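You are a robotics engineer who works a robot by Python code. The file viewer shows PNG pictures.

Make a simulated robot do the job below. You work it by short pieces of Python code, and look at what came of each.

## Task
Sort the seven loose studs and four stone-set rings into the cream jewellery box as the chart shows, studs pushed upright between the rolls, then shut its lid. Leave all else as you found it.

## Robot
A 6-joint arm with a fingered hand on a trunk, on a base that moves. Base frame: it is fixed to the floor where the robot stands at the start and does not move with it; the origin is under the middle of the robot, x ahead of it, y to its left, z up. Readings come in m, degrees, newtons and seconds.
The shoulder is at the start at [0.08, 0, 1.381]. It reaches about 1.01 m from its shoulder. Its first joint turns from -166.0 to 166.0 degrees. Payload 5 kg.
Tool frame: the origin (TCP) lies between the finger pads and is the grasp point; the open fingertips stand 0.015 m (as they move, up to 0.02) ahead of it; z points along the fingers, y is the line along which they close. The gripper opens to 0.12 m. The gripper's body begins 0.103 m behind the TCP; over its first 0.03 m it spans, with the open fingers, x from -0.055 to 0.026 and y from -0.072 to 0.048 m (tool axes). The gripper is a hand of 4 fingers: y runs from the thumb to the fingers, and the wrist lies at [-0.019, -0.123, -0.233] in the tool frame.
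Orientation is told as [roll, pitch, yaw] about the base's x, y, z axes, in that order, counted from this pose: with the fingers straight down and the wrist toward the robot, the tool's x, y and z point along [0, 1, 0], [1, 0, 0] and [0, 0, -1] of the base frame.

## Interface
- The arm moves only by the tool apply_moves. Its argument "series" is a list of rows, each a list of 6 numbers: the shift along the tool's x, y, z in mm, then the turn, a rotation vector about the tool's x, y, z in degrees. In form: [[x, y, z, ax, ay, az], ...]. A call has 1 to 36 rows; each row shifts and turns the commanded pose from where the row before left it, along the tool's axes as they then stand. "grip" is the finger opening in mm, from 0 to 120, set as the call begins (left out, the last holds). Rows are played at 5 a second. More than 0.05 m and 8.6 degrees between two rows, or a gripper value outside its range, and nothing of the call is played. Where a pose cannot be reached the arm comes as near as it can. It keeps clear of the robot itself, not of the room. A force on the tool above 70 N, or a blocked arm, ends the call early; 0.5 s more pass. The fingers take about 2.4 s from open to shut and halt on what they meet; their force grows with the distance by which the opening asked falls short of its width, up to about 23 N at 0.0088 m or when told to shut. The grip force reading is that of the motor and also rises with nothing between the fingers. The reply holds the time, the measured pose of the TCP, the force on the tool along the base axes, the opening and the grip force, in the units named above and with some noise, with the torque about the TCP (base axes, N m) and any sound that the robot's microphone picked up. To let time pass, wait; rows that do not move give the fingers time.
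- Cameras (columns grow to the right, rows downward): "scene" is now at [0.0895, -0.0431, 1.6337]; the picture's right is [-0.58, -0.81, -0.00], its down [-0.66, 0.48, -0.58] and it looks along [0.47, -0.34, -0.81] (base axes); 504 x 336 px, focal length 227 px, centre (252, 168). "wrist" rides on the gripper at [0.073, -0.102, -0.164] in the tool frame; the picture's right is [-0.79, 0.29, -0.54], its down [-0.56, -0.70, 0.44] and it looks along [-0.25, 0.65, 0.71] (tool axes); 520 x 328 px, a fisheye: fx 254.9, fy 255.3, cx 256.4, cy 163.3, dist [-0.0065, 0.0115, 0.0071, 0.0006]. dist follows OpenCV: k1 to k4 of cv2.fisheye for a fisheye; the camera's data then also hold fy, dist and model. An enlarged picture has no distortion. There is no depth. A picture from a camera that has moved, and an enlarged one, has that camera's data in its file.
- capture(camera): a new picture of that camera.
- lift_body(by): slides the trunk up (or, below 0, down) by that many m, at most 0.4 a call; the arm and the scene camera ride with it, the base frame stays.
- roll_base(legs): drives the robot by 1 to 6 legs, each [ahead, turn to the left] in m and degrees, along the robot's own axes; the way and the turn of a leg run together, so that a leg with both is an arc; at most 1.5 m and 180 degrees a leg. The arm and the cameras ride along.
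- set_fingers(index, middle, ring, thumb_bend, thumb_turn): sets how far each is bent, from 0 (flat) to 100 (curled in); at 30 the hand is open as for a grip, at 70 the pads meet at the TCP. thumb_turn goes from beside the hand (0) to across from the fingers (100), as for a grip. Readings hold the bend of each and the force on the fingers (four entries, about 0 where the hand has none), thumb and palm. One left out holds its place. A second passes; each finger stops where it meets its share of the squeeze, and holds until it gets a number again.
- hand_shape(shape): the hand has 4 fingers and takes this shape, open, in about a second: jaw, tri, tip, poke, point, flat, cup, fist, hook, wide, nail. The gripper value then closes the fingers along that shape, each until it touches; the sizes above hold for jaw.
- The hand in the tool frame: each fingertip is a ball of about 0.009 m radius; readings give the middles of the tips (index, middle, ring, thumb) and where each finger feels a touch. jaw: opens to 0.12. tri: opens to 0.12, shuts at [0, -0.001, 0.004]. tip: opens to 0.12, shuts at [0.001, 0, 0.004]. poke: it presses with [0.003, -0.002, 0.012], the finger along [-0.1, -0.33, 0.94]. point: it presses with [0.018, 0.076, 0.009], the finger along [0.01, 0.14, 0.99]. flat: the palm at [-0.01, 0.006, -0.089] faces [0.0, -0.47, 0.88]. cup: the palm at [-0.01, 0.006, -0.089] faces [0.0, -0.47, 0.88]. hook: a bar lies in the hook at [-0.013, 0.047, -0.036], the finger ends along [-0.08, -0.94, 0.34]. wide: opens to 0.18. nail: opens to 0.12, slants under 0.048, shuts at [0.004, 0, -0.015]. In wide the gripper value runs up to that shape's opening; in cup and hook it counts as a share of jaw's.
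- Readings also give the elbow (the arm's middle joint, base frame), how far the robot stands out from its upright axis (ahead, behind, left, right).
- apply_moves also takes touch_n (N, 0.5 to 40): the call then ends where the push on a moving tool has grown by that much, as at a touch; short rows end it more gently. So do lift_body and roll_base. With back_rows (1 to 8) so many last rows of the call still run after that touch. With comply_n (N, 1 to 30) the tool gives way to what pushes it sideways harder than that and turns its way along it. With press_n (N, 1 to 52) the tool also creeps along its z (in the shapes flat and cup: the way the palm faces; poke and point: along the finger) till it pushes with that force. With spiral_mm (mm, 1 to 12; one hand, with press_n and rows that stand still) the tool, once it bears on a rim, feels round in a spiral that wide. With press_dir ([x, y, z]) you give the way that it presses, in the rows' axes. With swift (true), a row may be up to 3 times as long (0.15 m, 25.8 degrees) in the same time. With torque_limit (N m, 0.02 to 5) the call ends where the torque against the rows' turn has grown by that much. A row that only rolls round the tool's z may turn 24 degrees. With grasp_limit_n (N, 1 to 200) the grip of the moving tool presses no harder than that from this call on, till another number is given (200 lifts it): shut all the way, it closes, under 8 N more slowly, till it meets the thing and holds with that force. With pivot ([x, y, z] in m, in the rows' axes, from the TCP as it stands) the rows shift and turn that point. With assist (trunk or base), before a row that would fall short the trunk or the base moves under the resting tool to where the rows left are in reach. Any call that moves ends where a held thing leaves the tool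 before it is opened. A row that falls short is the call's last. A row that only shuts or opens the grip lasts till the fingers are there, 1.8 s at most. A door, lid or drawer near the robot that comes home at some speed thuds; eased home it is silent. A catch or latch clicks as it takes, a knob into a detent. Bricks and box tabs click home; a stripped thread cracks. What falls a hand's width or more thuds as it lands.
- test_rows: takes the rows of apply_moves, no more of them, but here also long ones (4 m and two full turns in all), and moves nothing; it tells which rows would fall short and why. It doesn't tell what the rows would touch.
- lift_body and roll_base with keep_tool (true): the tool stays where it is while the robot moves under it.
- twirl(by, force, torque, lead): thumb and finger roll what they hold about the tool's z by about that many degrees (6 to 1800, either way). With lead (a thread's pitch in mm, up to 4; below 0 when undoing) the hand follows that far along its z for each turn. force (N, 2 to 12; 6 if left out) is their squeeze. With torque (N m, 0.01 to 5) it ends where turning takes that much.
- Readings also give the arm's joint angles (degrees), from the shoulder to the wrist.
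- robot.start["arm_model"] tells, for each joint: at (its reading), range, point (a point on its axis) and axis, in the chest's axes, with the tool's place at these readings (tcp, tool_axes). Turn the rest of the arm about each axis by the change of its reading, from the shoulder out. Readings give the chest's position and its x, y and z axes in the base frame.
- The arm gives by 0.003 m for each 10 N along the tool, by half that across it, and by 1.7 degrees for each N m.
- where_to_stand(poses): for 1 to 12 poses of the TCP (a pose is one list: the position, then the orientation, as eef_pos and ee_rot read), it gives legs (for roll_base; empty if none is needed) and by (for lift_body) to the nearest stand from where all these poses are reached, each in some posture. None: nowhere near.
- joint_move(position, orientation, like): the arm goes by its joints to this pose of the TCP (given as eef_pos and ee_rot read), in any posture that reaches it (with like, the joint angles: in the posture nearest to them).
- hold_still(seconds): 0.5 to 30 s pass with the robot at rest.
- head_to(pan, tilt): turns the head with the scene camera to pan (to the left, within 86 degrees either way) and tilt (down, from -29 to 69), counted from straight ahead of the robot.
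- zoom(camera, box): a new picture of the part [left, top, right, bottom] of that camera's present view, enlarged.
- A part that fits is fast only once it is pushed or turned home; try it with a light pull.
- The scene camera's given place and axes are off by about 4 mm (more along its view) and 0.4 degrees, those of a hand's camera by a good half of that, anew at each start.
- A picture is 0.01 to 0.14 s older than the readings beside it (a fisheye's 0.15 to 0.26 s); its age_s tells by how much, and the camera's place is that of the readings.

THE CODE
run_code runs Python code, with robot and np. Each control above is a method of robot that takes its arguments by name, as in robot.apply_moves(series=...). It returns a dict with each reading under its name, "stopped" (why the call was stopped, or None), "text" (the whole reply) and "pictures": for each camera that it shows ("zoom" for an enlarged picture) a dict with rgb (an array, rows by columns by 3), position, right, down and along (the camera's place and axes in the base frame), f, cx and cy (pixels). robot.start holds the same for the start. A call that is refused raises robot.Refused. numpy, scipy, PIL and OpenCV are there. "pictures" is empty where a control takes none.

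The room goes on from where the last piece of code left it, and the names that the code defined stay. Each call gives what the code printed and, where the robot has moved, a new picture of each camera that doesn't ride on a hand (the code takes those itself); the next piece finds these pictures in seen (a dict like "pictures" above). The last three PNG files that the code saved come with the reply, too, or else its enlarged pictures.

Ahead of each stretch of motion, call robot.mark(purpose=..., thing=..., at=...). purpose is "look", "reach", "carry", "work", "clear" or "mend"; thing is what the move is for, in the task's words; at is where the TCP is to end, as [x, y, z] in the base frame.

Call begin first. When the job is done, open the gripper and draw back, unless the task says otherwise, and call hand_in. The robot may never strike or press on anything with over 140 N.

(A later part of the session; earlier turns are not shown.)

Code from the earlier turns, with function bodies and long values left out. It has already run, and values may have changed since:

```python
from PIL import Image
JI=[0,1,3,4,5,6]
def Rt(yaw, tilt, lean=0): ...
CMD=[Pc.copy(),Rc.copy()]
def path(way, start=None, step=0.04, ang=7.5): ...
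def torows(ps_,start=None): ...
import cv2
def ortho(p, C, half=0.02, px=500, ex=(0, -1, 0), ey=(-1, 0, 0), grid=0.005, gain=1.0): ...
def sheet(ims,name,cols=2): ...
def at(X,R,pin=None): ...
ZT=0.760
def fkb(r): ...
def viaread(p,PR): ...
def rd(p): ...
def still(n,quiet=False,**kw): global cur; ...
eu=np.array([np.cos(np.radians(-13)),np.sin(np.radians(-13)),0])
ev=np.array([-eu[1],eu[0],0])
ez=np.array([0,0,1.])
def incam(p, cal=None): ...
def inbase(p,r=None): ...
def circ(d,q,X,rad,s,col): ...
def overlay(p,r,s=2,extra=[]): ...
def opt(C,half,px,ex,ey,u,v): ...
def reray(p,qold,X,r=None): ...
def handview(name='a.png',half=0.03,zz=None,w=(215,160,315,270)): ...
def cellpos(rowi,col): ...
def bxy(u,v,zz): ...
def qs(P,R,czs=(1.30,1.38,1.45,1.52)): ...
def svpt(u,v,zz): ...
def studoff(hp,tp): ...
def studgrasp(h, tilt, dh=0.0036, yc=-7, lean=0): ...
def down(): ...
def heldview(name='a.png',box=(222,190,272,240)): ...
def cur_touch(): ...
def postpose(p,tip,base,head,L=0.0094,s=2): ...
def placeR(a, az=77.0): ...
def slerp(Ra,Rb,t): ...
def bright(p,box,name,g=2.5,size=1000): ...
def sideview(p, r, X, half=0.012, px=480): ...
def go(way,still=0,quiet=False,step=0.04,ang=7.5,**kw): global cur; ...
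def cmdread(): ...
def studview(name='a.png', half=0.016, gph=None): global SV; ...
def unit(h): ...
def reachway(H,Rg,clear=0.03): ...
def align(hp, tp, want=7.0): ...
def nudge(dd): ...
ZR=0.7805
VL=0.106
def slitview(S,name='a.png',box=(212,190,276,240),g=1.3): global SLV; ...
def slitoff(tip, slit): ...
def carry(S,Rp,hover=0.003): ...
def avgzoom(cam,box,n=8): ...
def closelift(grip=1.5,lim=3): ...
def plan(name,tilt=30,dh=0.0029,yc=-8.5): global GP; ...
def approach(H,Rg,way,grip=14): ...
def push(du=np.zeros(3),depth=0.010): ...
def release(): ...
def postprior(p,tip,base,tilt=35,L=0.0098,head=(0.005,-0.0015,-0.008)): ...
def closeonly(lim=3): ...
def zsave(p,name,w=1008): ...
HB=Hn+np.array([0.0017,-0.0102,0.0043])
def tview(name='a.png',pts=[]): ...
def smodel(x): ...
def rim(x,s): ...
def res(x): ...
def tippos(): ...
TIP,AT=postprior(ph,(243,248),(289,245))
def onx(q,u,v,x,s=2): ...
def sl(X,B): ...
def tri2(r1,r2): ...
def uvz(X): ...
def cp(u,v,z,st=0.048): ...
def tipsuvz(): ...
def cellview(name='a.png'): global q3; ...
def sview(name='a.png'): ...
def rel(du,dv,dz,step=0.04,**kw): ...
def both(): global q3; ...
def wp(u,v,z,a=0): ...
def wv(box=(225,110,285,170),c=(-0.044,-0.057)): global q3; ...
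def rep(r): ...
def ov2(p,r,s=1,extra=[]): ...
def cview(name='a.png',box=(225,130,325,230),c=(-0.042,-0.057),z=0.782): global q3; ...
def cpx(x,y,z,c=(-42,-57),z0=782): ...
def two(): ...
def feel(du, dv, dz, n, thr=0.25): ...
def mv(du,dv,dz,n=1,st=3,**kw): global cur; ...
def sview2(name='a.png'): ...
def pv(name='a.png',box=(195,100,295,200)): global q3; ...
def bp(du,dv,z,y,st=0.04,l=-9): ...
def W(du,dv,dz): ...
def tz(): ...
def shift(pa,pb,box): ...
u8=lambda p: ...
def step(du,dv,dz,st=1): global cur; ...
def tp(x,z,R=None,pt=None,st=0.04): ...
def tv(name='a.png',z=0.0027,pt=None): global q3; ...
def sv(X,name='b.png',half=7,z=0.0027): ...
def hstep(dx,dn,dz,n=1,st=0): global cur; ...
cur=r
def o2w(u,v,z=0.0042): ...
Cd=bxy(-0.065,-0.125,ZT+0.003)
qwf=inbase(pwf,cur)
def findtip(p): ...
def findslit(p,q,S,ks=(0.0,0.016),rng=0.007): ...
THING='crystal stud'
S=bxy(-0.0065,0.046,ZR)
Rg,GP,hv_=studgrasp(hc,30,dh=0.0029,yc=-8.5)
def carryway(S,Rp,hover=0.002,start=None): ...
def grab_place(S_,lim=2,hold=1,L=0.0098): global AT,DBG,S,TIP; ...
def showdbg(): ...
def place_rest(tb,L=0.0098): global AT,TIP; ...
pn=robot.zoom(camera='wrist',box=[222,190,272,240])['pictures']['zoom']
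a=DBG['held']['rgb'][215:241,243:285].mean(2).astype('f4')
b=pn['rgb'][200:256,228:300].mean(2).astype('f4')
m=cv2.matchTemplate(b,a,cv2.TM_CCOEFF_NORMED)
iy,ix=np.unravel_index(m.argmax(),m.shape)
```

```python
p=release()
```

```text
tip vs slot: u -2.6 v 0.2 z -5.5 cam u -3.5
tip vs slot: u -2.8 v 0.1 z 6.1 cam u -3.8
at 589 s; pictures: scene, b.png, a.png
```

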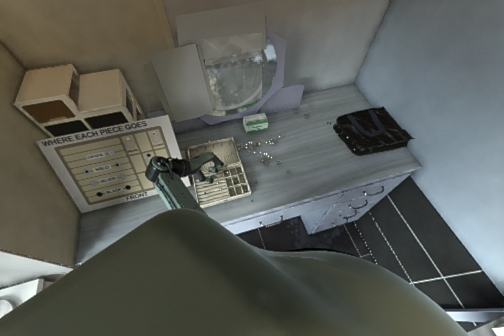

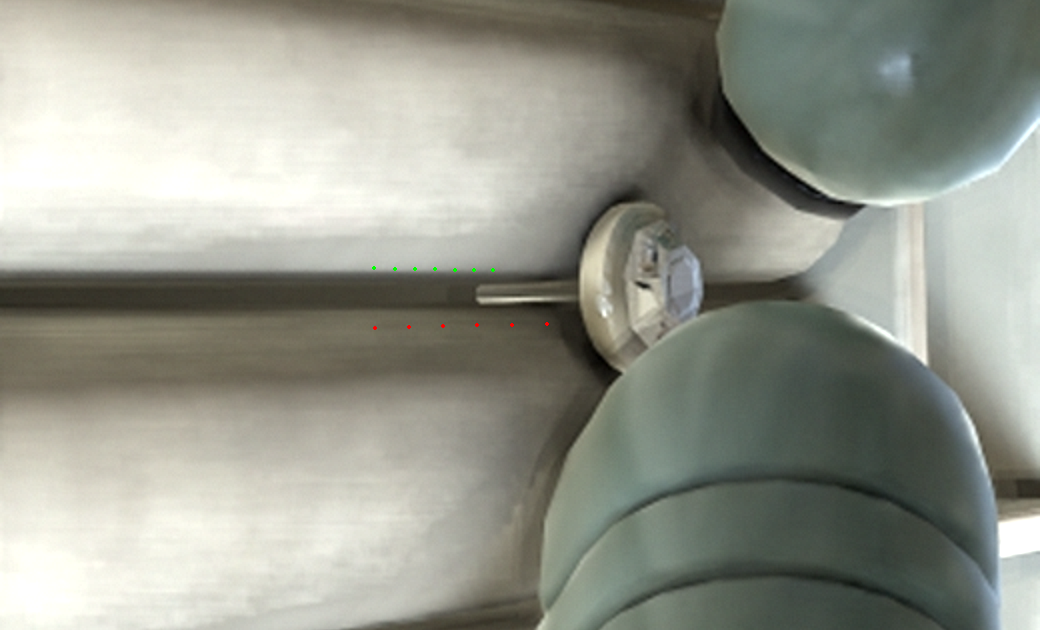

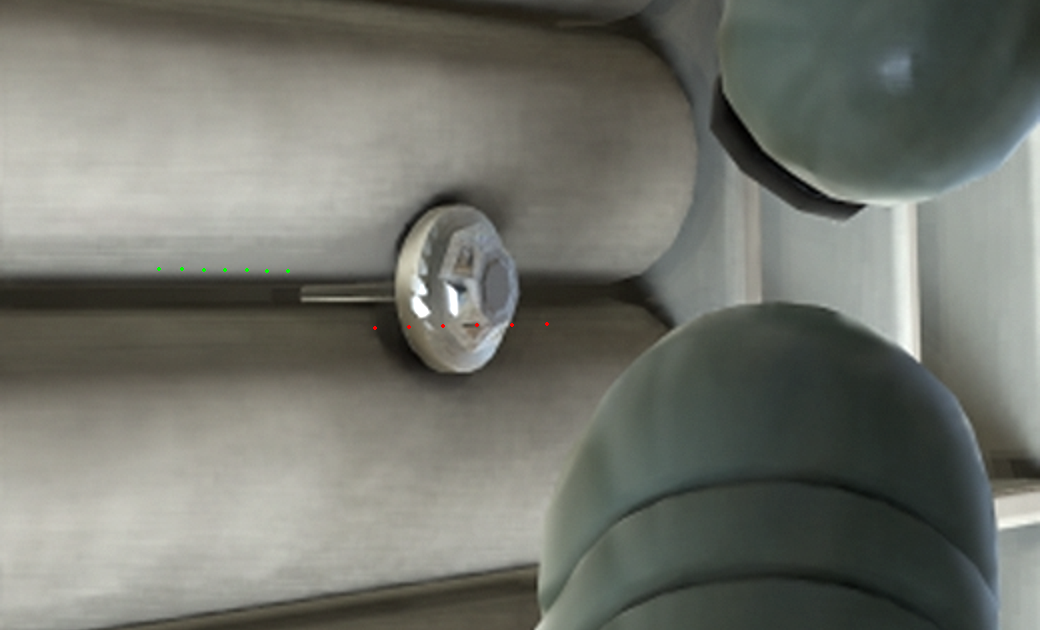

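```python
p,q,T=SLV;Xs=bxy(-0.0076,0.046,0.781);d=q['position']-Xs;print('elev',np.degrees(np.arctan2(d[2],np.hypot(*d[:2]))),np.linalg.norm(d))
def o3(u,v,z):
    X=Cd+(1125-u)*1e-4*ev+(375-v)*1e-4*eu;o=qwf['position'];return o+(X-o)*(o[2]-ZT-z)/(o[2]-X[2])
Hb=o3(987,417,0.004);Tb=o3(997,518,0.0004);d=Tb-Hb;print(uvz(Hb),uvz(Tb),np.degrees(np.arctan2(d[1],d[0])),np.linalg.norm(d)*1e3)
cz=cur['chest position'][2]
for yaw,tilt in ((-13,12),(0,30),(15,30)):
    print(yaw,tilt,qs(*at(Hb,Rt(yaw,tilt),GP),czs=(1.30,1.35,1.42)))
Ha=np.array([0.4385,-0.5134,0.764])
for yaw,tilt in ((-103,10),(-111,30),(-125,30),(-140,30),(-166,30)):
    print('A',yaw,tilt,qs(*at(Ha,Rt(yaw,tilt),GP),czs=(1.30,1.35,1.42)))
print(JI,cur['fingertips'])
```

```text
elev 28.159654795446663 0.20470288703595077
[ -69.7 -111.1  764. ] [ -78.2 -112.4  760.4] 175.57828362324122 9.33744226705923
-13 12 [[-38, 5, 105, 26, -81, -22], [-38, 4, 98, 27, -74, -26], [-38, 4, 86, 29, -63, -31]]
0 30 [[-31, 15, 87, 46, -92, -33], [-31, 15, 78, 46, -87, -39], [-31, 17, 64, 47, -78, -48]]
15 30 [[-32, 22, 76, 47, -100, -44], [-32, 22, 67, 46, -94, -51], [-32, 25, 50, 46, -84, -61]]
A -103 10 [[-73, -3, 115, -39, -103, 88], [-73, -5, 108, -38, -96, 93], [-73, -5, 96, -38, -87, 100]]
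A -111 30 [[-77, -11, 117, -44, -90, 112], [-77, -12, 109, -45, -84, 118], [-77, -11, 96, -46, -76, 127]]
A -125 30 [[-80, -5, 111, -48, -102, 123], [-80, -6, 103, -47, -96, 130], [-80, -5, 91, -46, -88, 138]]
A -140 30 [[-81, 1, 104, -49, -113, 134], [-81, 1, 96, -46, -107, 141], [-81, 2, 83, -44, -99, 149]]
A -166 30 [[-78, 12, 90, -44, -127, 154], [-78, 12, 82, -40, -121, 161], [-78, 13, 68, -36, -111, 170]]
[0, 1, 3, 4, 5, 6] [[0.0053, 0.015, -0.015], [-0.0118, -0.0052, -0.0552], [-0.0331, -0.008, -0.0654], [0.0031, -0.0147, -0.0166]]
at 589 s; pictures: none, as the robot has not moved
```

```python
THING='black stud'
IC=np.array([0.0055,0.0165,-0.0149]);Rb_=Rt(-13,12)
X1=bxy(-0.0718,-0.0970,ZT+0.0118)
I0=CMD[0]+CMD[1]@IC;A=I0+(X1-I0)*0.12;A[2]=0.822;B=I0+(X1-I0)*0.85;B[2]=0.818
way=[at(A,slerp(CMD[1],Rb_,0.14),IC),at(B,slerp(CMD[1],Rb_,0.88),IC),at(X1+0.022*ez,Rb_,IC),at(X1,Rb_,IC)+(0.011,)]
t=robot.test_rows(series=torows(path(way)))['text'];print(t[:300])
def bview(C,name='a.png',half=0.025,z=0.004,box=(190,150,300,260)):
    global qb,CB,HB
    p=avgzoom('wrist',list(box),2);qb=inbase(p,cmdread());qb['rgb']=p['rgb'];CB=np.array([C[0],C[1],ZT+z]);HB=half
    im=ortho(qb,CB,half,750,ex=-ev,ey=-eu,grid=0.005,gain=1.4)
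    I=CMD[0]+CMD[1]@np.array(cur['fingertips'][0]);Tm=CMD[0]+CMD[1]@np.array(cur['fingertips'][3]);print('index',uvz(I),'thumb',uvz(Tm),'cam',uvz(qb['position']))
    sheet([overlay(u8(p),cur,1).resize((750,750),Image.BICUBIC),im],name)
def bpt(u,v,z):
    s=HB/375;X=CB+(1125-u)*s*ev+(375-v)*s*eu;o=qb['position'];return o+(X-o)*(o[2]-ZT-z)/(o[2]-X[2])
def bstud(hp,tp):
    H=bpt(*hp,0.004);T=bpt(*tp,0.0004);d=T-H;h=np.degrees(np.arctan2(d[1],d[0]));print('head',uvz(H),'tip',uvz(T),'h %.1f len %.1f'%(h,np.linalg.norm(d)*1e3));return H,T,h
if t.startswith('every'):
    robot.mark(purpose='reach',thing=THING,at=list(way[-1][0]))
    r=go(way,grip=14,still=2,grasp_limit_n=200);bview(Tb)
```

```text
every row is in reach
fingertips at the last pose, as now bent (base frame): [[0.503, -0.556, 0.773], [0.478, -0.575, 0.809], [0.469, -0.597, 0.814], [0.473, -0.551, 0.774]]
t 591.2 pos [0.4879, -0.5541, 0.7563] rot [12.1, -0.1, -13.1] F [-0.8, 0.5, -0.8] open 0.013 gf 0.1 ff [0.0, 0.0, 0.1, 0.0, 0.0, 0.0] stop None
  tips [0.0045, 0.0169, -0.0148] [0.0033, -0.0168, -0.0178] q [-38.6, 0.8, 0.0, 101.6, 26.6, -73.8, -24.8] chz 1.3509
   ['mean force: [0.67, 0.18, -0.28]', "joints allow a turn about the tool's z of: [110.0, -100.0]"]
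noise 3.7195613411355333
index [-71.5 -97.8 771.6] thumb [-105.3  -99.6  774.3] cam [-190.6  -61.1  931.7]
at 591 s; pictures: scene, a.png
```

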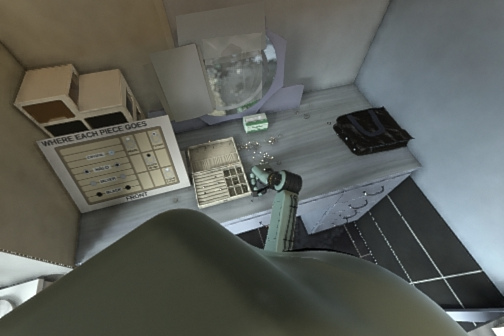

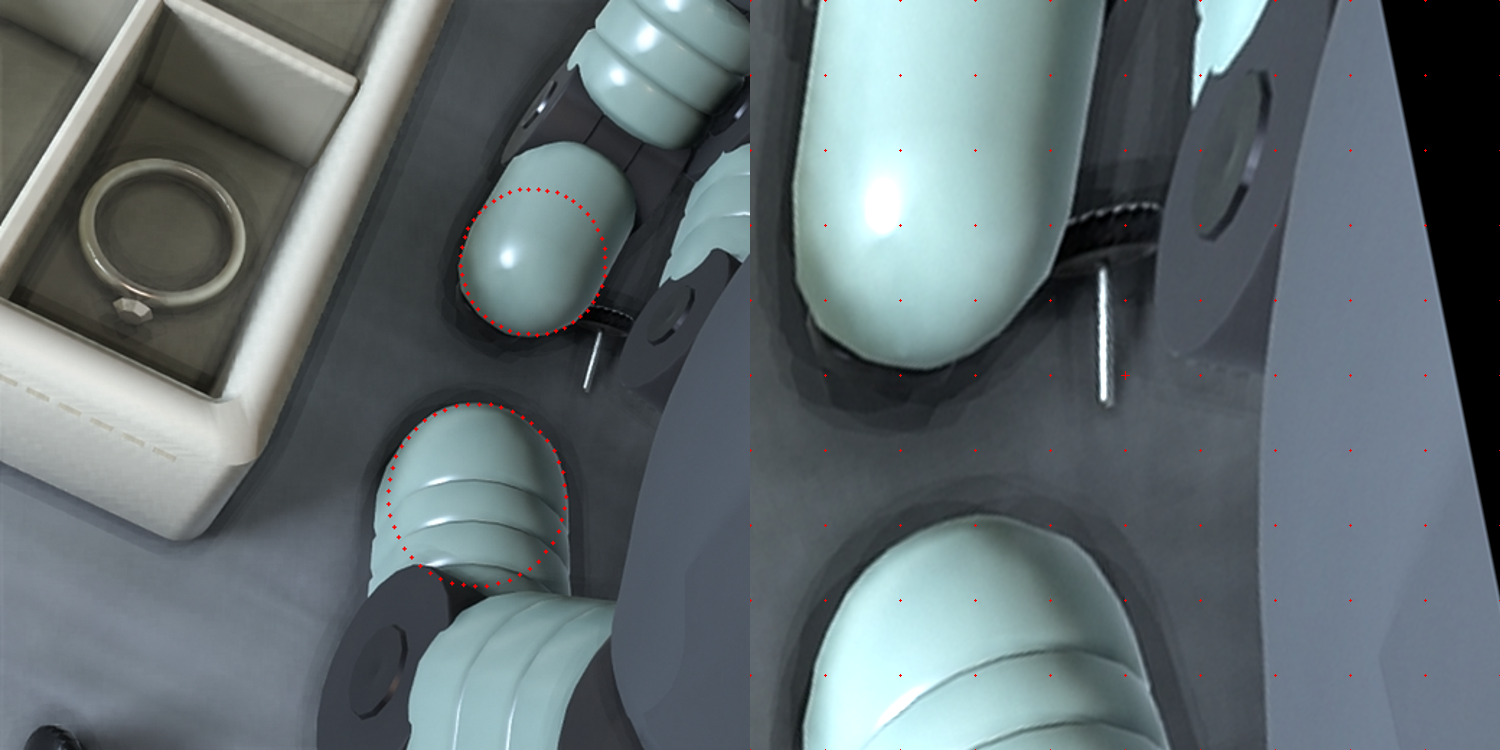

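```python
Hb,Tb,hb=bstud((1104,238),(1105,403))
def pol(T,r,a,z): X=T+r*unit(a);X[2]=ZT+z;return X
a0=hb-180
way=[at(pol(Tb,0.0135,a0+51-k,0.0115),Rb_,IC) for k in (0,15,30,45)]
robot.mark(purpose='work',thing=THING,at=list(way[-1][0]))
r=go(way,still=2);bview(Tb)
```

```text
head [ -69.1 -111.   764. ] tip [ -77.7 -112.1  760.4] h 174.5 len 9.4
t 592.5 pos [0.4917, -0.5673, 0.7556] rot [12.0, -0.1, -13.2] F [0.7, -0.3, -0.3] open 0.013 gf 0.0 ff [0.0, 0.0, 0.0, 0.1, 0.0, 0.0] stop None
  tips [0.0045, 0.0169, -0.0148] [0.0033, -0.0168, -0.0178] q [-37.7, 2.4, 0.0, 99.7, 27.1, -74.0, -25.9] chz 1.3509
   ['mean force: [0.08, -0.06, 0.46]', "joints allow a turn about the tool's z of: [120.0, -100.0]"]
noise 2.6360004217626773
index [ -64.5 -109.8  771.1] thumb [ -98.2 -111.6  773.8] cam [-183.6  -72.9  931.2]
at 593 s; pictures: scene, a.png
```

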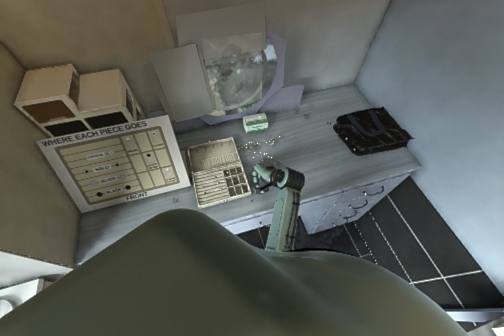

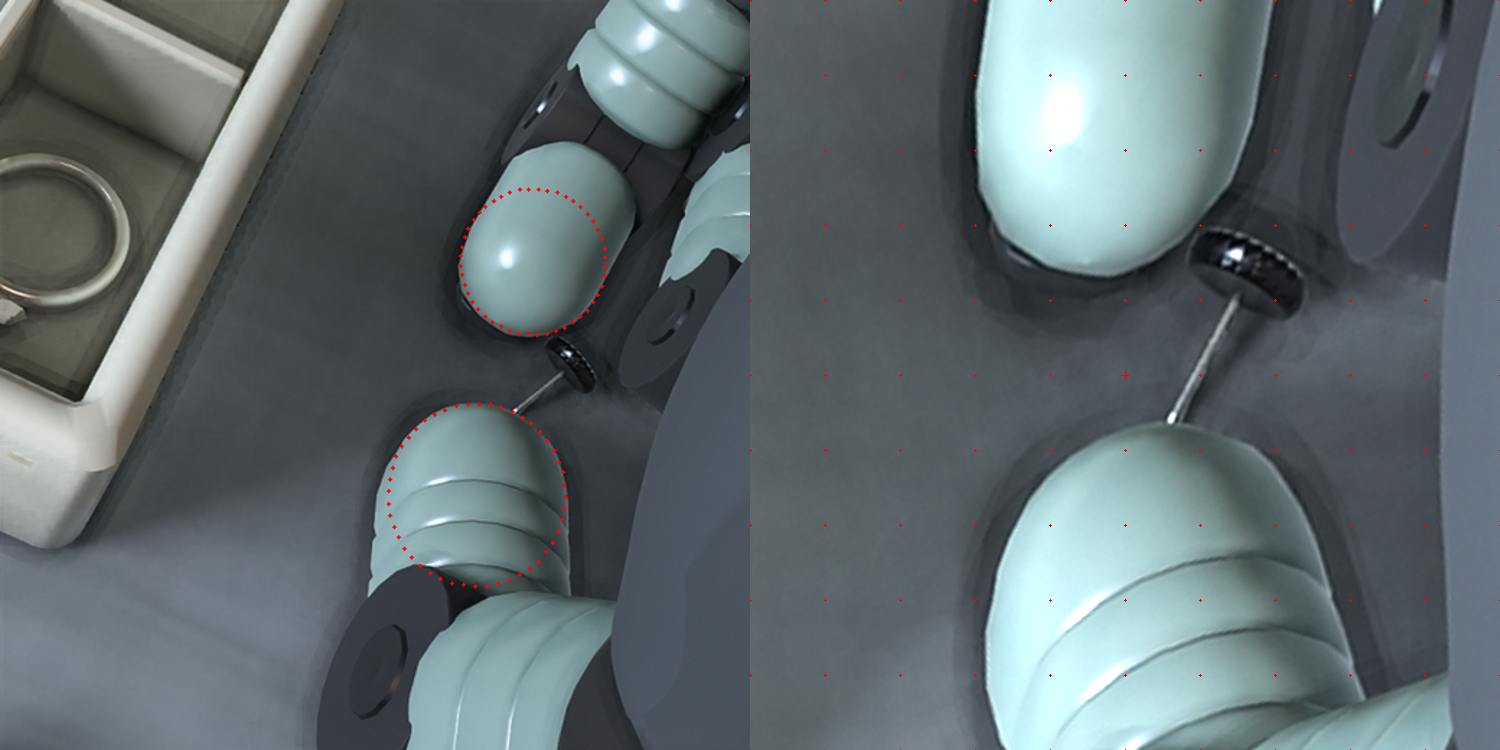

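```python
Hb,Tb,hb=bstud((1246,272),(1170,424));a0=hb-180
way=[at(pol(Tb,0.0138,a0+52-k,0.0115),Rb_,IC) for k in (5,20,35,50)]
print([uvz(w[0]+w[1]@IC) for w in way])
robot.mark(purpose='work',thing=THING,at=list(way[-1][0]))
r=go(way,still=2);bview(Tb)
```

```text
head [ -70.8 -120.2  764. ] tip [ -78.8 -116.1  760.4] h 139.3 len 9.6
[array([ -65.7, -111.5,  771.5]), array([ -65. , -115. ,  771.5]), array([ -65.2, -118.6,  771.5]), array([ -66.3, -122. ,  771.5])]
t 593.8 pos [0.4886, -0.5808, 0.7568] rot [12.0, -0.2, -13.2] F [0.3, -0.3, -0.5] open 0.013 gf 0.0 ff [0.1, 0.1, 0.1, 0.0, 0.0, 0.1] stop None
  tips [0.0045, 0.0169, -0.0148] [0.0033, -0.0168, -0.0178] q [-36.0, 3.2, 0.0, 99.0, 27.8, -74.7, -27.3] chz 1.3509
   ['mean force: [-0.54, 0.02, -0.03]', "joints allow a turn about the tool's z of: [120.0, -110.0]"]
noise 1.9327433614091518
index [ -65.6 -123.2  771.6] thumb [ -99.3 -124.9  774.3] cam [-184.8  -86.3  931.6]
at 594 s; pictures: scene, a.png
```

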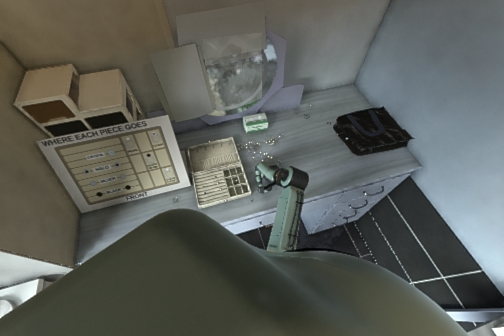

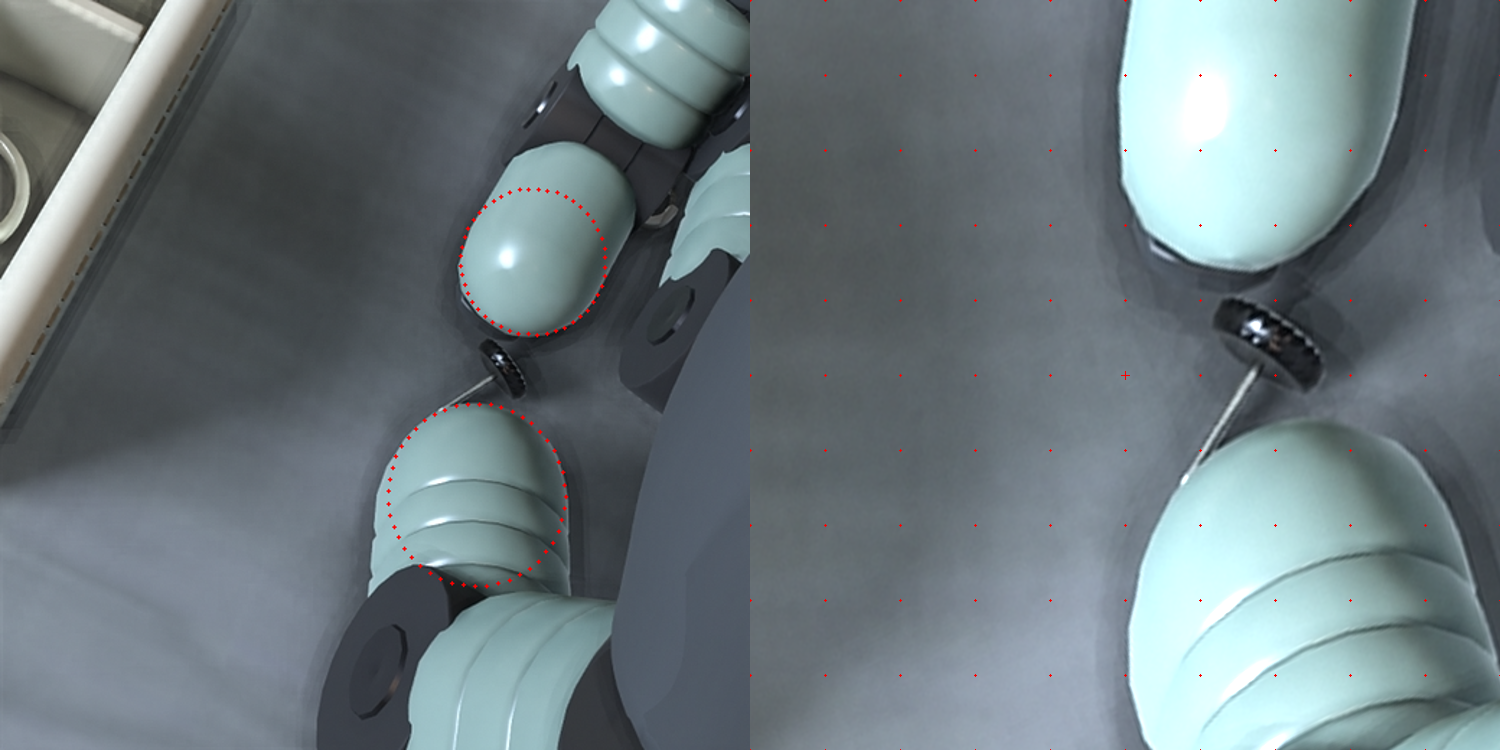

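```python
Hb,Tb,hb=bstud((1269,344),(1184,484))
H=np.array([Hb[0],Hb[1],ZT+0.0043]);Rg,GP,_=studgrasp(hb,30,dh=0.0029,yc=-8.5)
print(qs(*at(H,Rg,GP),czs=(1.30,1.35,1.42)))
G0=CMD[0]+CMD[1]@GP
way=[(CMD[0]+0.002*unit(hb-180)+0.010*ez,CMD[1]),at(H+0.018*ez,slerp(CMD[1],Rg,0.85),GP),at(H+0.012*ez,Rg,GP),at(H+0.004*ez,Rg,GP)+(0.009,)]
print(robot.test_rows(series=torows(path(way+[at(H,Rg,GP)])))['text'][:300])
P,R=at(H,Rg,GP)
for nm,pt in (('index knuckle',[0.008,0.045,-0.03]),('index pip',[0.012,0.05,-0.07]),('thumb knuckle',[0.003,-0.05,-0.022])): print(nm,uvz(P+R@np.array(pt)))
```

```text
head [ -76.7 -125.7  764. ] tip [ -83.9 -120.7  760.4] h 132.6 len 9.5
[[-34, 31, 62, 44, -109, -61], [-34, 32, 50, 43, -102, -68], None]
every row is in reach
fingertips at the last pose, as now bent (base frame): [[0.509, -0.574, 0.77], [0.51, -0.615, 0.798], [0.521, -0.636, 0.795], [0.482, -0.595, 0.771]]
index knuckle [-40.6 -96.9 784.4]
index pip [ -25.1 -104.5  821.1]
thumb knuckle [-105.1 -166.7  775. ]
at 594 s; pictures: scene
```

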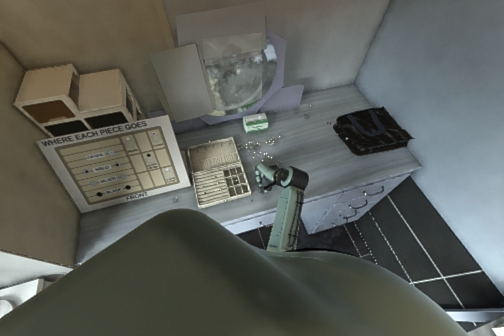

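```python
S=bxy(-0.0991,VL-0.002,ZR)
robot.mark(purpose='reach',thing=THING,at=list(at(H,Rg,GP)[0]))
r=go(way,quiet=True,still=1)
p=studview()
```

```text
grip point height 8.5 (cmd 8.5, read 8.8)
at 596 s; pictures: scene, a.png
```

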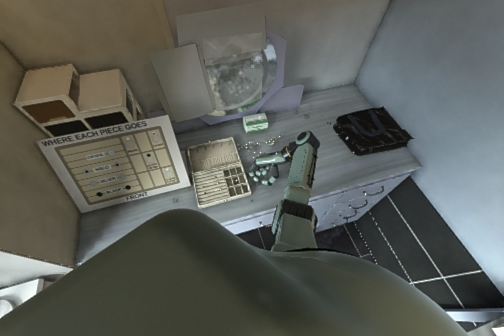

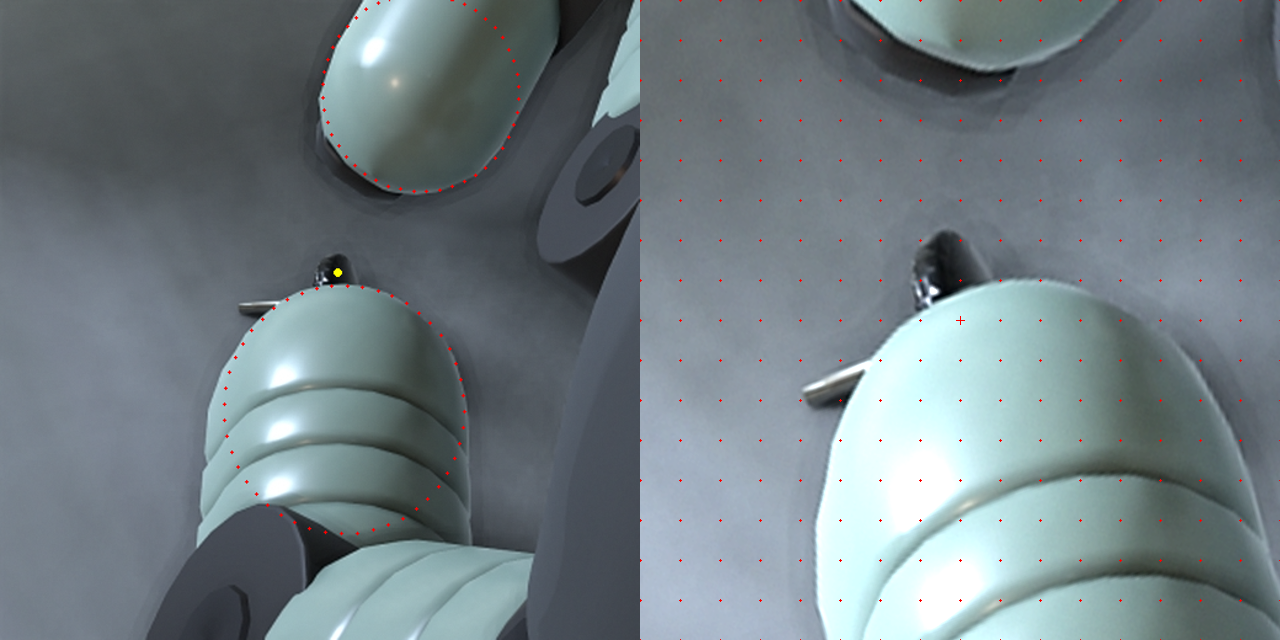

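```python
r=go([(CMD[0]-0.002*ez,CMD[1]),(CMD[0]-0.007*ez,CMD[1],0.001)],grip=10,touch_n=2.2)
p=studview(gph=0.00485)
```

```text
t 597.9 pos [0.4951, -0.5813, 0.7551] rot [29.7, 0.1, 34.1] F [1.5, 0.2, 2.0] open 0.0094 gf 0.1 ff [0.0, 0.0, 0.0, 0.1, 1.9, 0.1] stop stopped in row 6: the force on the tool changed by as much as was asked; the commanded pose now lies on the row's line, as far along as the tool got
  tips [0.0052, 0.0143, -0.0132] [0.0031, -0.0152, -0.0171] q [-33.7, 32.5, 0.0, 50.5, 42.4, -101.6, -68.2] chz 1.3509
   ['touch: [-, -, -, [-0.0035, -0.015, -0.0066]]', "joints allow a turn about the tool's z of: [150.0, -10.0]", "stopped in row 6: the force on the tool changed by as much as was asked; the commanded pose now lies on the row's line, as far along as the tool got"]
grip point height 4.9 (cmd 5.0, read 5.0)
at 598 s; pictures: scene, a.png
```

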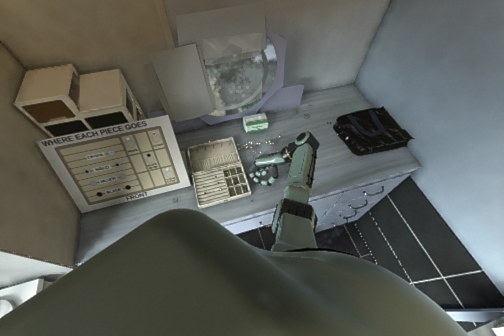

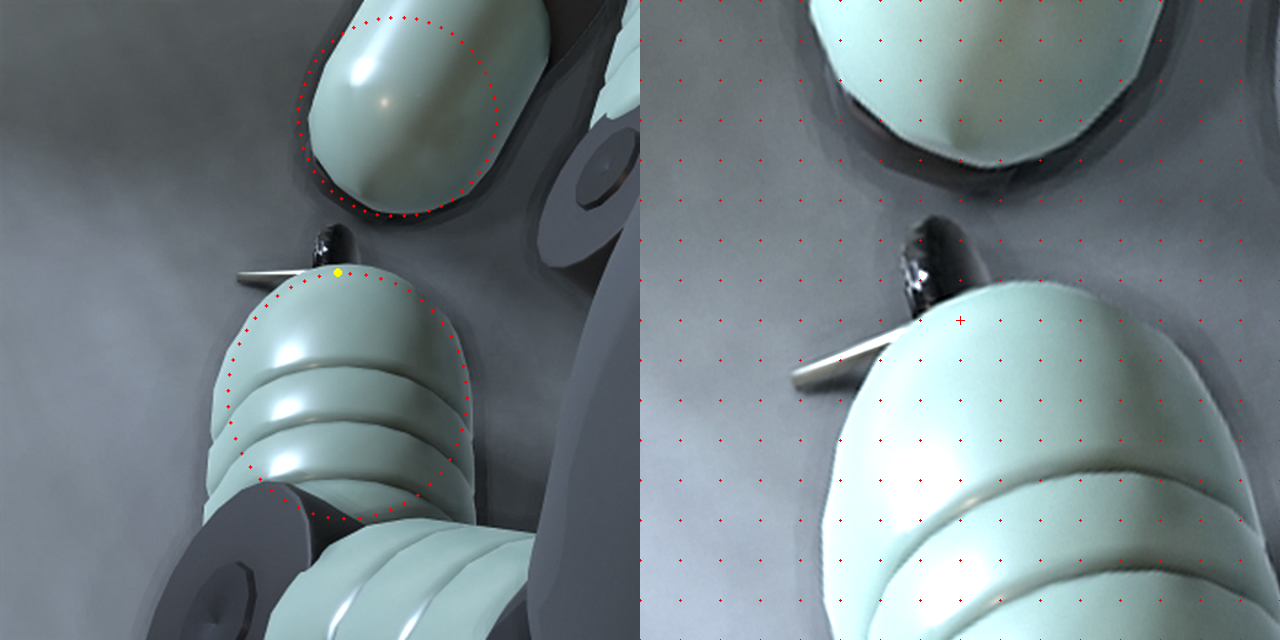

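```python
dd=svpt(795,381,ZT+0.0004)-svpt(809,390,ZT+0.0004);print(dd*1e3)
r=go([(CMD[0]+dd+0.001*ez,CMD[1]),(CMD[0]+dd-0.0001*ez,CMD[1],0.0012)],still=2)
p=studview(gph=0.00485)
```

```text
[-0.0203  0.851   0.    ]
t 598.9 pos [0.4928, -0.5806, 0.755] rot [29.7, -0.1, 34.1] F [0.2, -0.8, 3.0] open 0.0099 gf 0.1 ff [0.1, 0.0, 0.1, 0.0, 3.0, 0.1] stop None
  tips [0.0056, 0.0146, -0.0141] [0.0016, -0.0158, -0.0171] q [-33.7, 32.2, 0.0, 51.1, 42.4, -101.8, -68.0] chz 1.3509
   ['mean force: [1.25, -0.1, 2.75]', 'touch: [-, -, -, [-0.0033, -0.0139, -0.0066]]', "joints allow a turn about the tool's z of: [140.0, -10.0]"]
grip point height 4.9 (cmd 4.9, read 4.9)
at 599 s; pictures: scene, a.png
```

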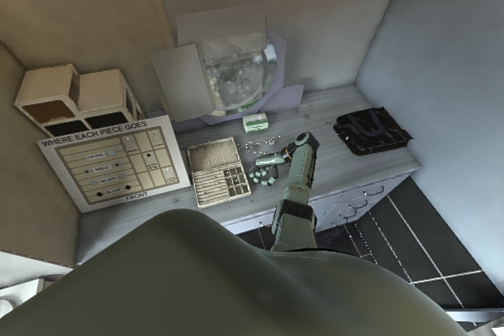

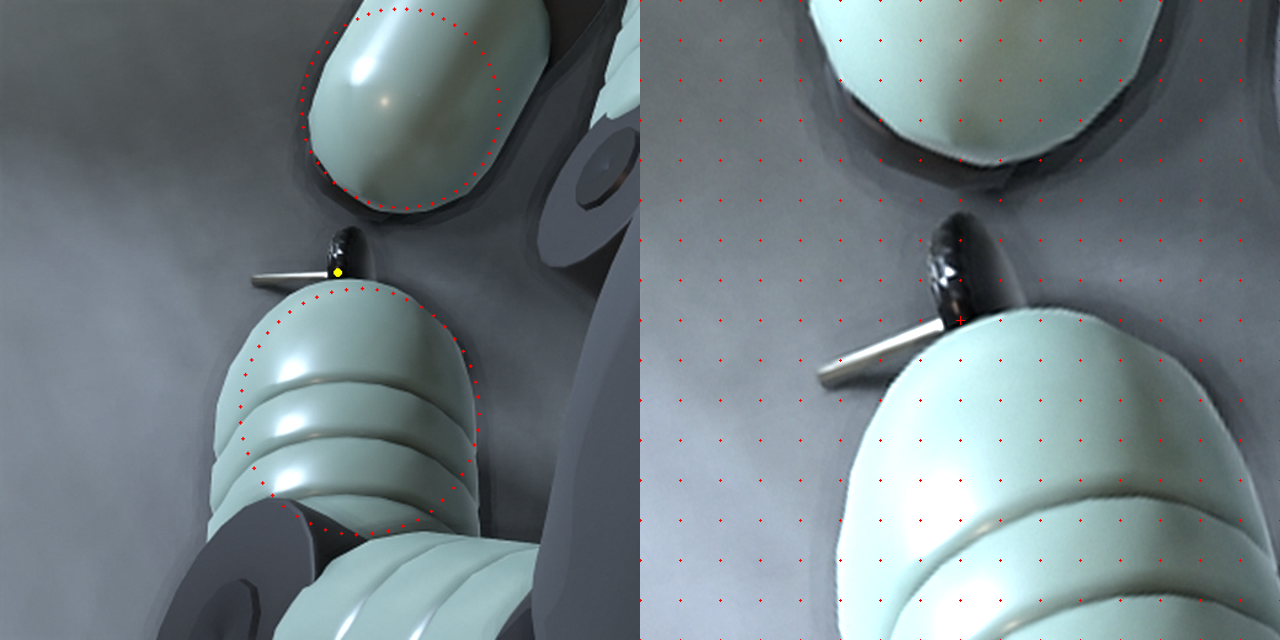

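```python
dd=svpt(821,379,ZT+0.0004)-svpt(806,385,ZT+0.0004);print(dd*1e3)
r=go([(CMD[0]+dd+0.0005*ez,CMD[1])],still=2)
p=studview(gph=0.00485)
```

```text
[ 0.6843 -0.4633  0.    ]
t 599.5 pos [0.493, -0.5807, 0.7553] rot [29.8, 0.0, 34.1] F [0.4, 0.3, 1.1] open 0.0098 gf 0.0 ff [0.0, 0.0, 0.0, 0.0, 1.4, 0.0] stop None
  tips [0.0056, 0.0146, -0.0141] [0.003, -0.0157, -0.0163] q [-33.7, 32.2, 0.0, 51.1, 42.4, -101.9, -68.0] chz 1.3509
   ['mean force: [-0.09, 0.14, 1.76]', 'touch: [-, -, -, [-0.0029, -0.0116, -0.0065]]', "joints allow a turn about the tool's z of: [140.0, -10.0]"]
grip point height 4.9 (cmd 5.3, read 5.2)
at 600 s; pictures: scene, a.png
```

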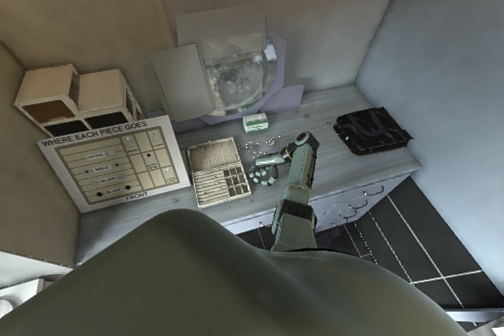

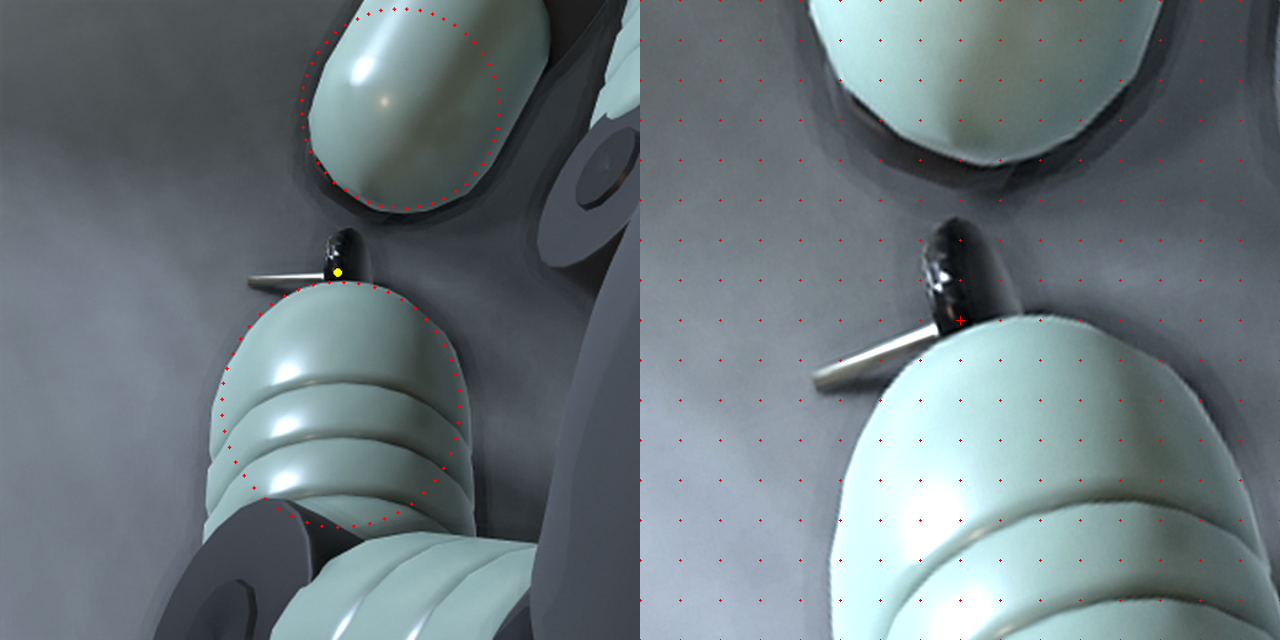

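```python
def close3(lim=3,hold=2):
    global DBG
    DBG={}
    r=still(2,quiet=True,grip=1.5,grasp_limit_n=lim);print(r['clock'],'closed',r['finger forces'],cur_touch())
    if min(r['finger forces'][0],r['finger forces'][4])<0.4: print('NOT HELD');studview();return False
    robot.mark(purpose='carry',thing=THING,at=list(S))
    r=go([(CMD[0]+0.003*ez,CMD[1])],quiet=True,grasp_limit_n=hold);print(r['clock'],'lifted',r['finger forces'],cur_touch(),r['stopped'])
    p=robot.zoom(camera='wrist',box=[222,190,272,240])['pictures']['zoom'];DBG['held']=p;DBG['r']=r
    overlay(p,r,2,extra=cur_touch()).save('a.png');return True
Rp=placeR(AT);w=carryway(S,Rp,start=(CMD[0]+0.003*ez,CMD[1]))[1:];pp=path(w,step=0.049,ang=8.55)
t=robot.test_rows(series=torows(pp))['text'];print(len(pp),t[:200])
if t.startswith('every'): close3()
```

```text
15 every row is in reach
fingertips at the last pose, as now bent (base frame): [[0.536, -0.364, 0.799], [0.528, -0.34, 0.84], [0.516, -0.343, 0.86], [0.515, -0.341, 0.799]]
600.8 closed [3.6, 0.0, 0.0, 0.0, 3.6, 0.0] [[0.0023, 0.0036, -0.0093], [0.0028, -0.0052, -0.0094]]
601.5 lifted [3.0, 0.1, 0.1, 0.1, 2.9, 0.0] [[0.0031, 0.0032, -0.0085], [0.0033, -0.0048, -0.0077]] None
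at 601 s; pictures: scene, a.png
```

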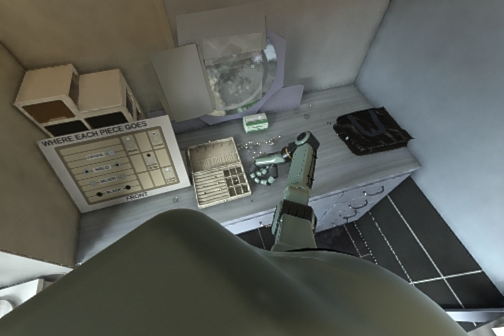

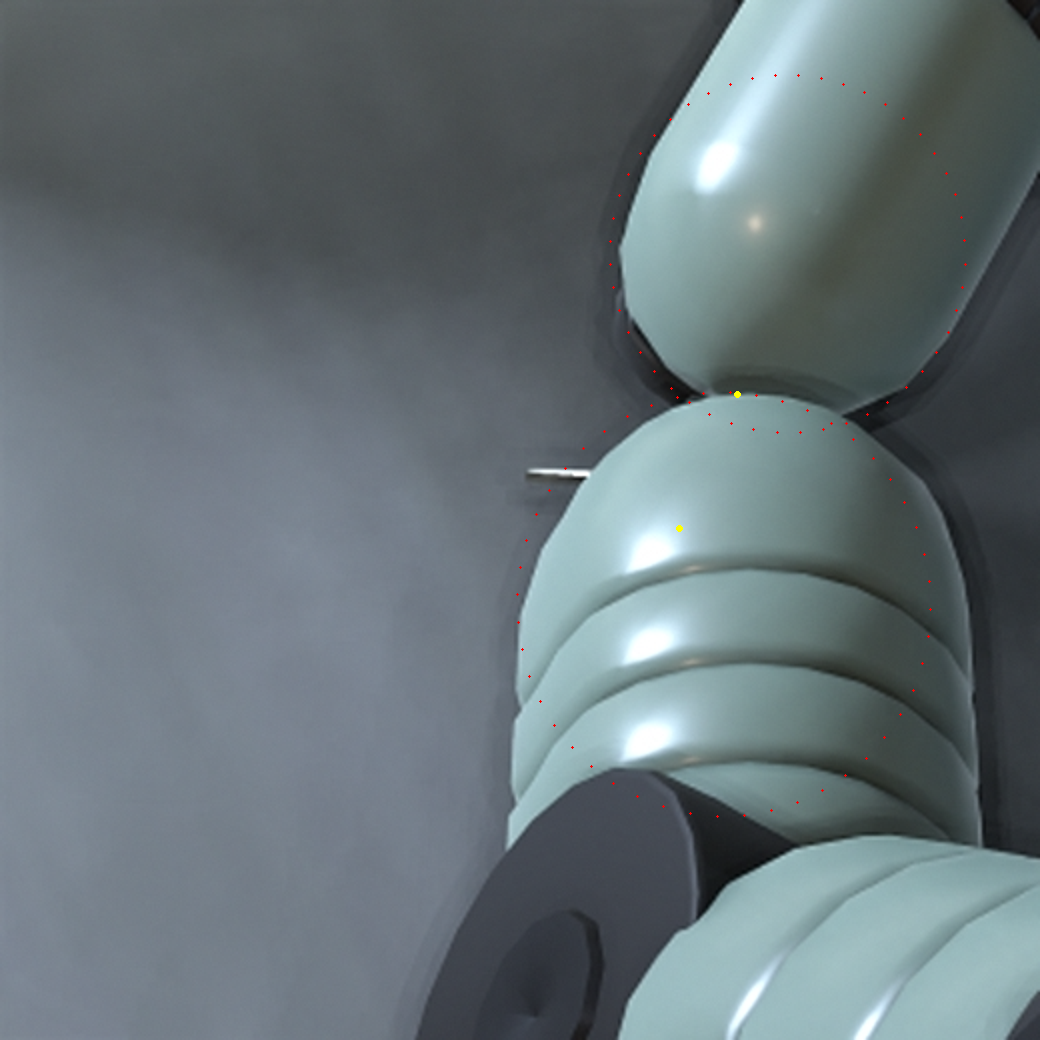

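```python
TIP,AT=postprior(DBG['held'],(264,236.3),(295,237.3),L=0.0094,head=(0.0034,-0.001,-0.0083));Rp=placeR(AT)
r=go(carryway(S,Rp)[1:],still=2,step=0.049,ang=8.55)
p=slitview(S,g=1.5);_,q,T=SLV
d,pr,uv=findslit(p,q,S,ks=(-0.008,0.010));print('slit',d*1e3,'shift',(S+d*eu-T)@eu*1e3)
```

```text
a [ 0.5735 -0.0202  0.819 ] tip [ 0.0089 -0.0021 -0.    ] miss 1.1
t 605.1 pos [0.5198, -0.3601, 0.79] rot [-35.3, -1.0, -47.5] F [-0.1, 0.4, 0.2] open 0.0 gf 2.2 ff [1.9, 0.0, 0.0, 0.0, 1.8, 0.0] stop None
  tips [0.0053, 0.0087, -0.0135] [0.0036, -0.0119, -0.0158] q [-98.0, 15.2, 0.0, 84.8, -51.1, -106.2, 41.5] chz 1.3509
   ['mean force: [0.23, 0.12, -0.21]', 'touch: [[0.0022, 0.0024, -0.0067], -, -, [0.0026, -0.0059, -0.0055]]', "joints allow a turn about the tool's z of: [20.0, -110.0]"]
tip vs slot: u 0.2 v 0.2 z 2.9 cam u 0.1
slit -1.9999999999999871 shift -2.1539518090716134
at 605 s; pictures: scene, a.png
```

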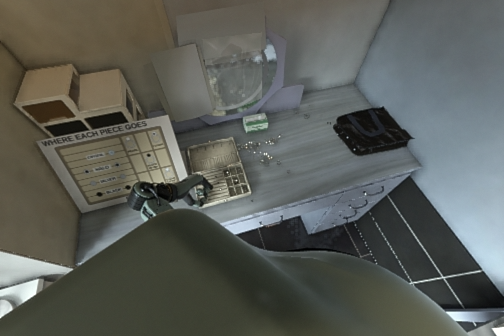

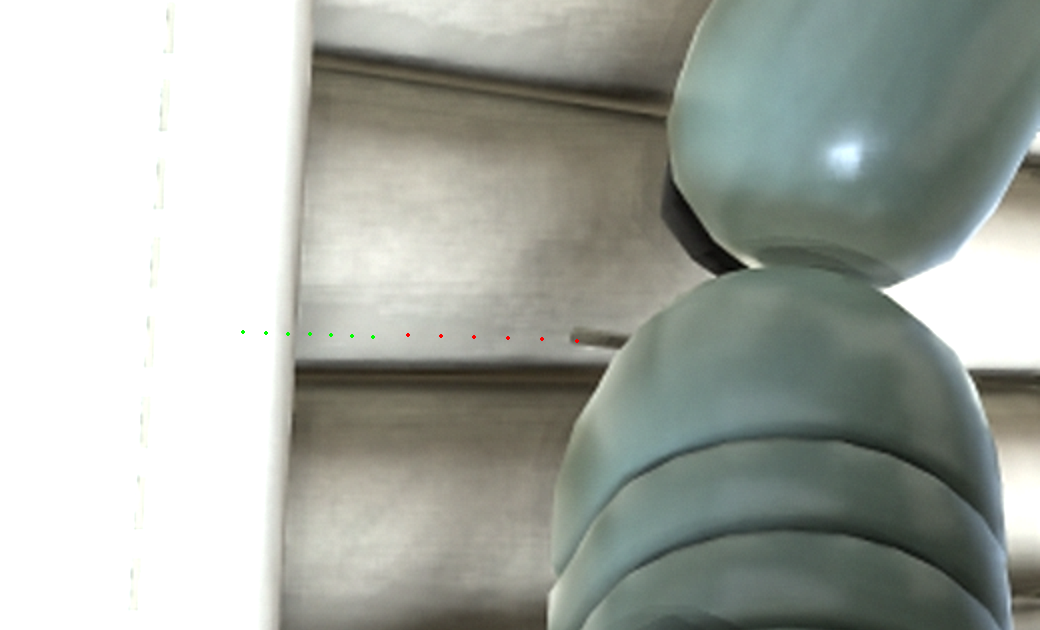

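```python
du=-0.0021*eu
robot.mark(purpose='work',thing=THING,at=list(CMD[0]+du-0.008*ez))
r=go([(CMD[0]+du-0.002*ez,CMD[1]),(CMD[0]+du-0.012*ez,CMD[1],0.0016)],touch_n=2);print(uvz(CMD[0]+CMD[1]@TIP))
p=slitview(S,g=1.6)
```

```text
t 606.9 pos [0.5183, -0.3591, 0.7826] rot [-35.1, -0.8, -47.4] F [-0.3, -0.7, 1.0] open 0.0 gf 1.9 ff [3.0, 0.0, 0.1, 0.0, 2.1, 0.0] stop stopped in row 6: the force on the tool changed by as much as was asked; the commanded pose now lies on the row's line, as far along as the tool got
  tips [0.0053, 0.0087, -0.0135] [0.0036, -0.0119, -0.0158] q [-98.1, 14.9, 0.0, 84.2, -50.7, -105.5, 42.3] chz 1.3509
   ['touch: [[0.005, 0.0034, -0.0058], -, -, [0.0028, -0.0069, -0.0057]]', "joints allow a turn about the tool's z of: [20.0, -120.0]", "stopped in row 6: the force on the tool changed by as much as was asked; the commanded pose now lies on the row's line, as far along as the tool got"]
[-100.4  105.1  777.5]
tip vs slot: u -1.3 v 1.1 z -3.0 cam u -1.8
at 607 s; pictures: scene, a.png
```

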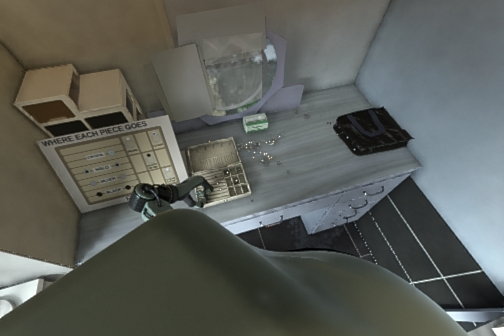

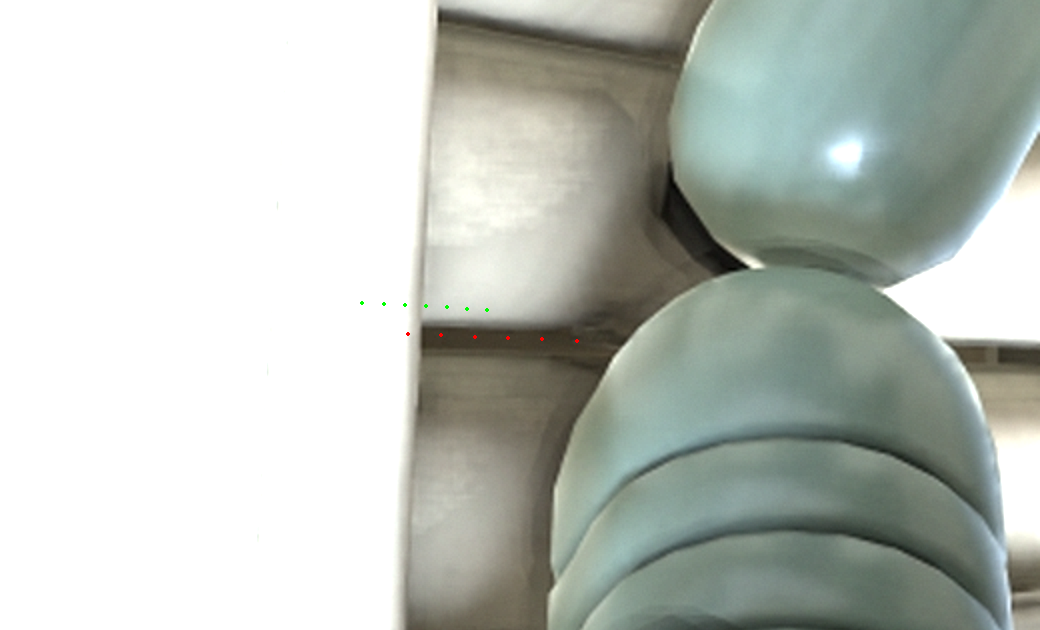

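```python
p=avgzoom('wrist',[238,211,260,227],4)
Image.fromarray(np.clip(p['rgb']*2.4,0,255).astype('u1')).resize((1040,1040),Image.BICUBIC).save('a.png')
```

```text
noise 5.050511560755884
at 607 s; pictures: a.png
```

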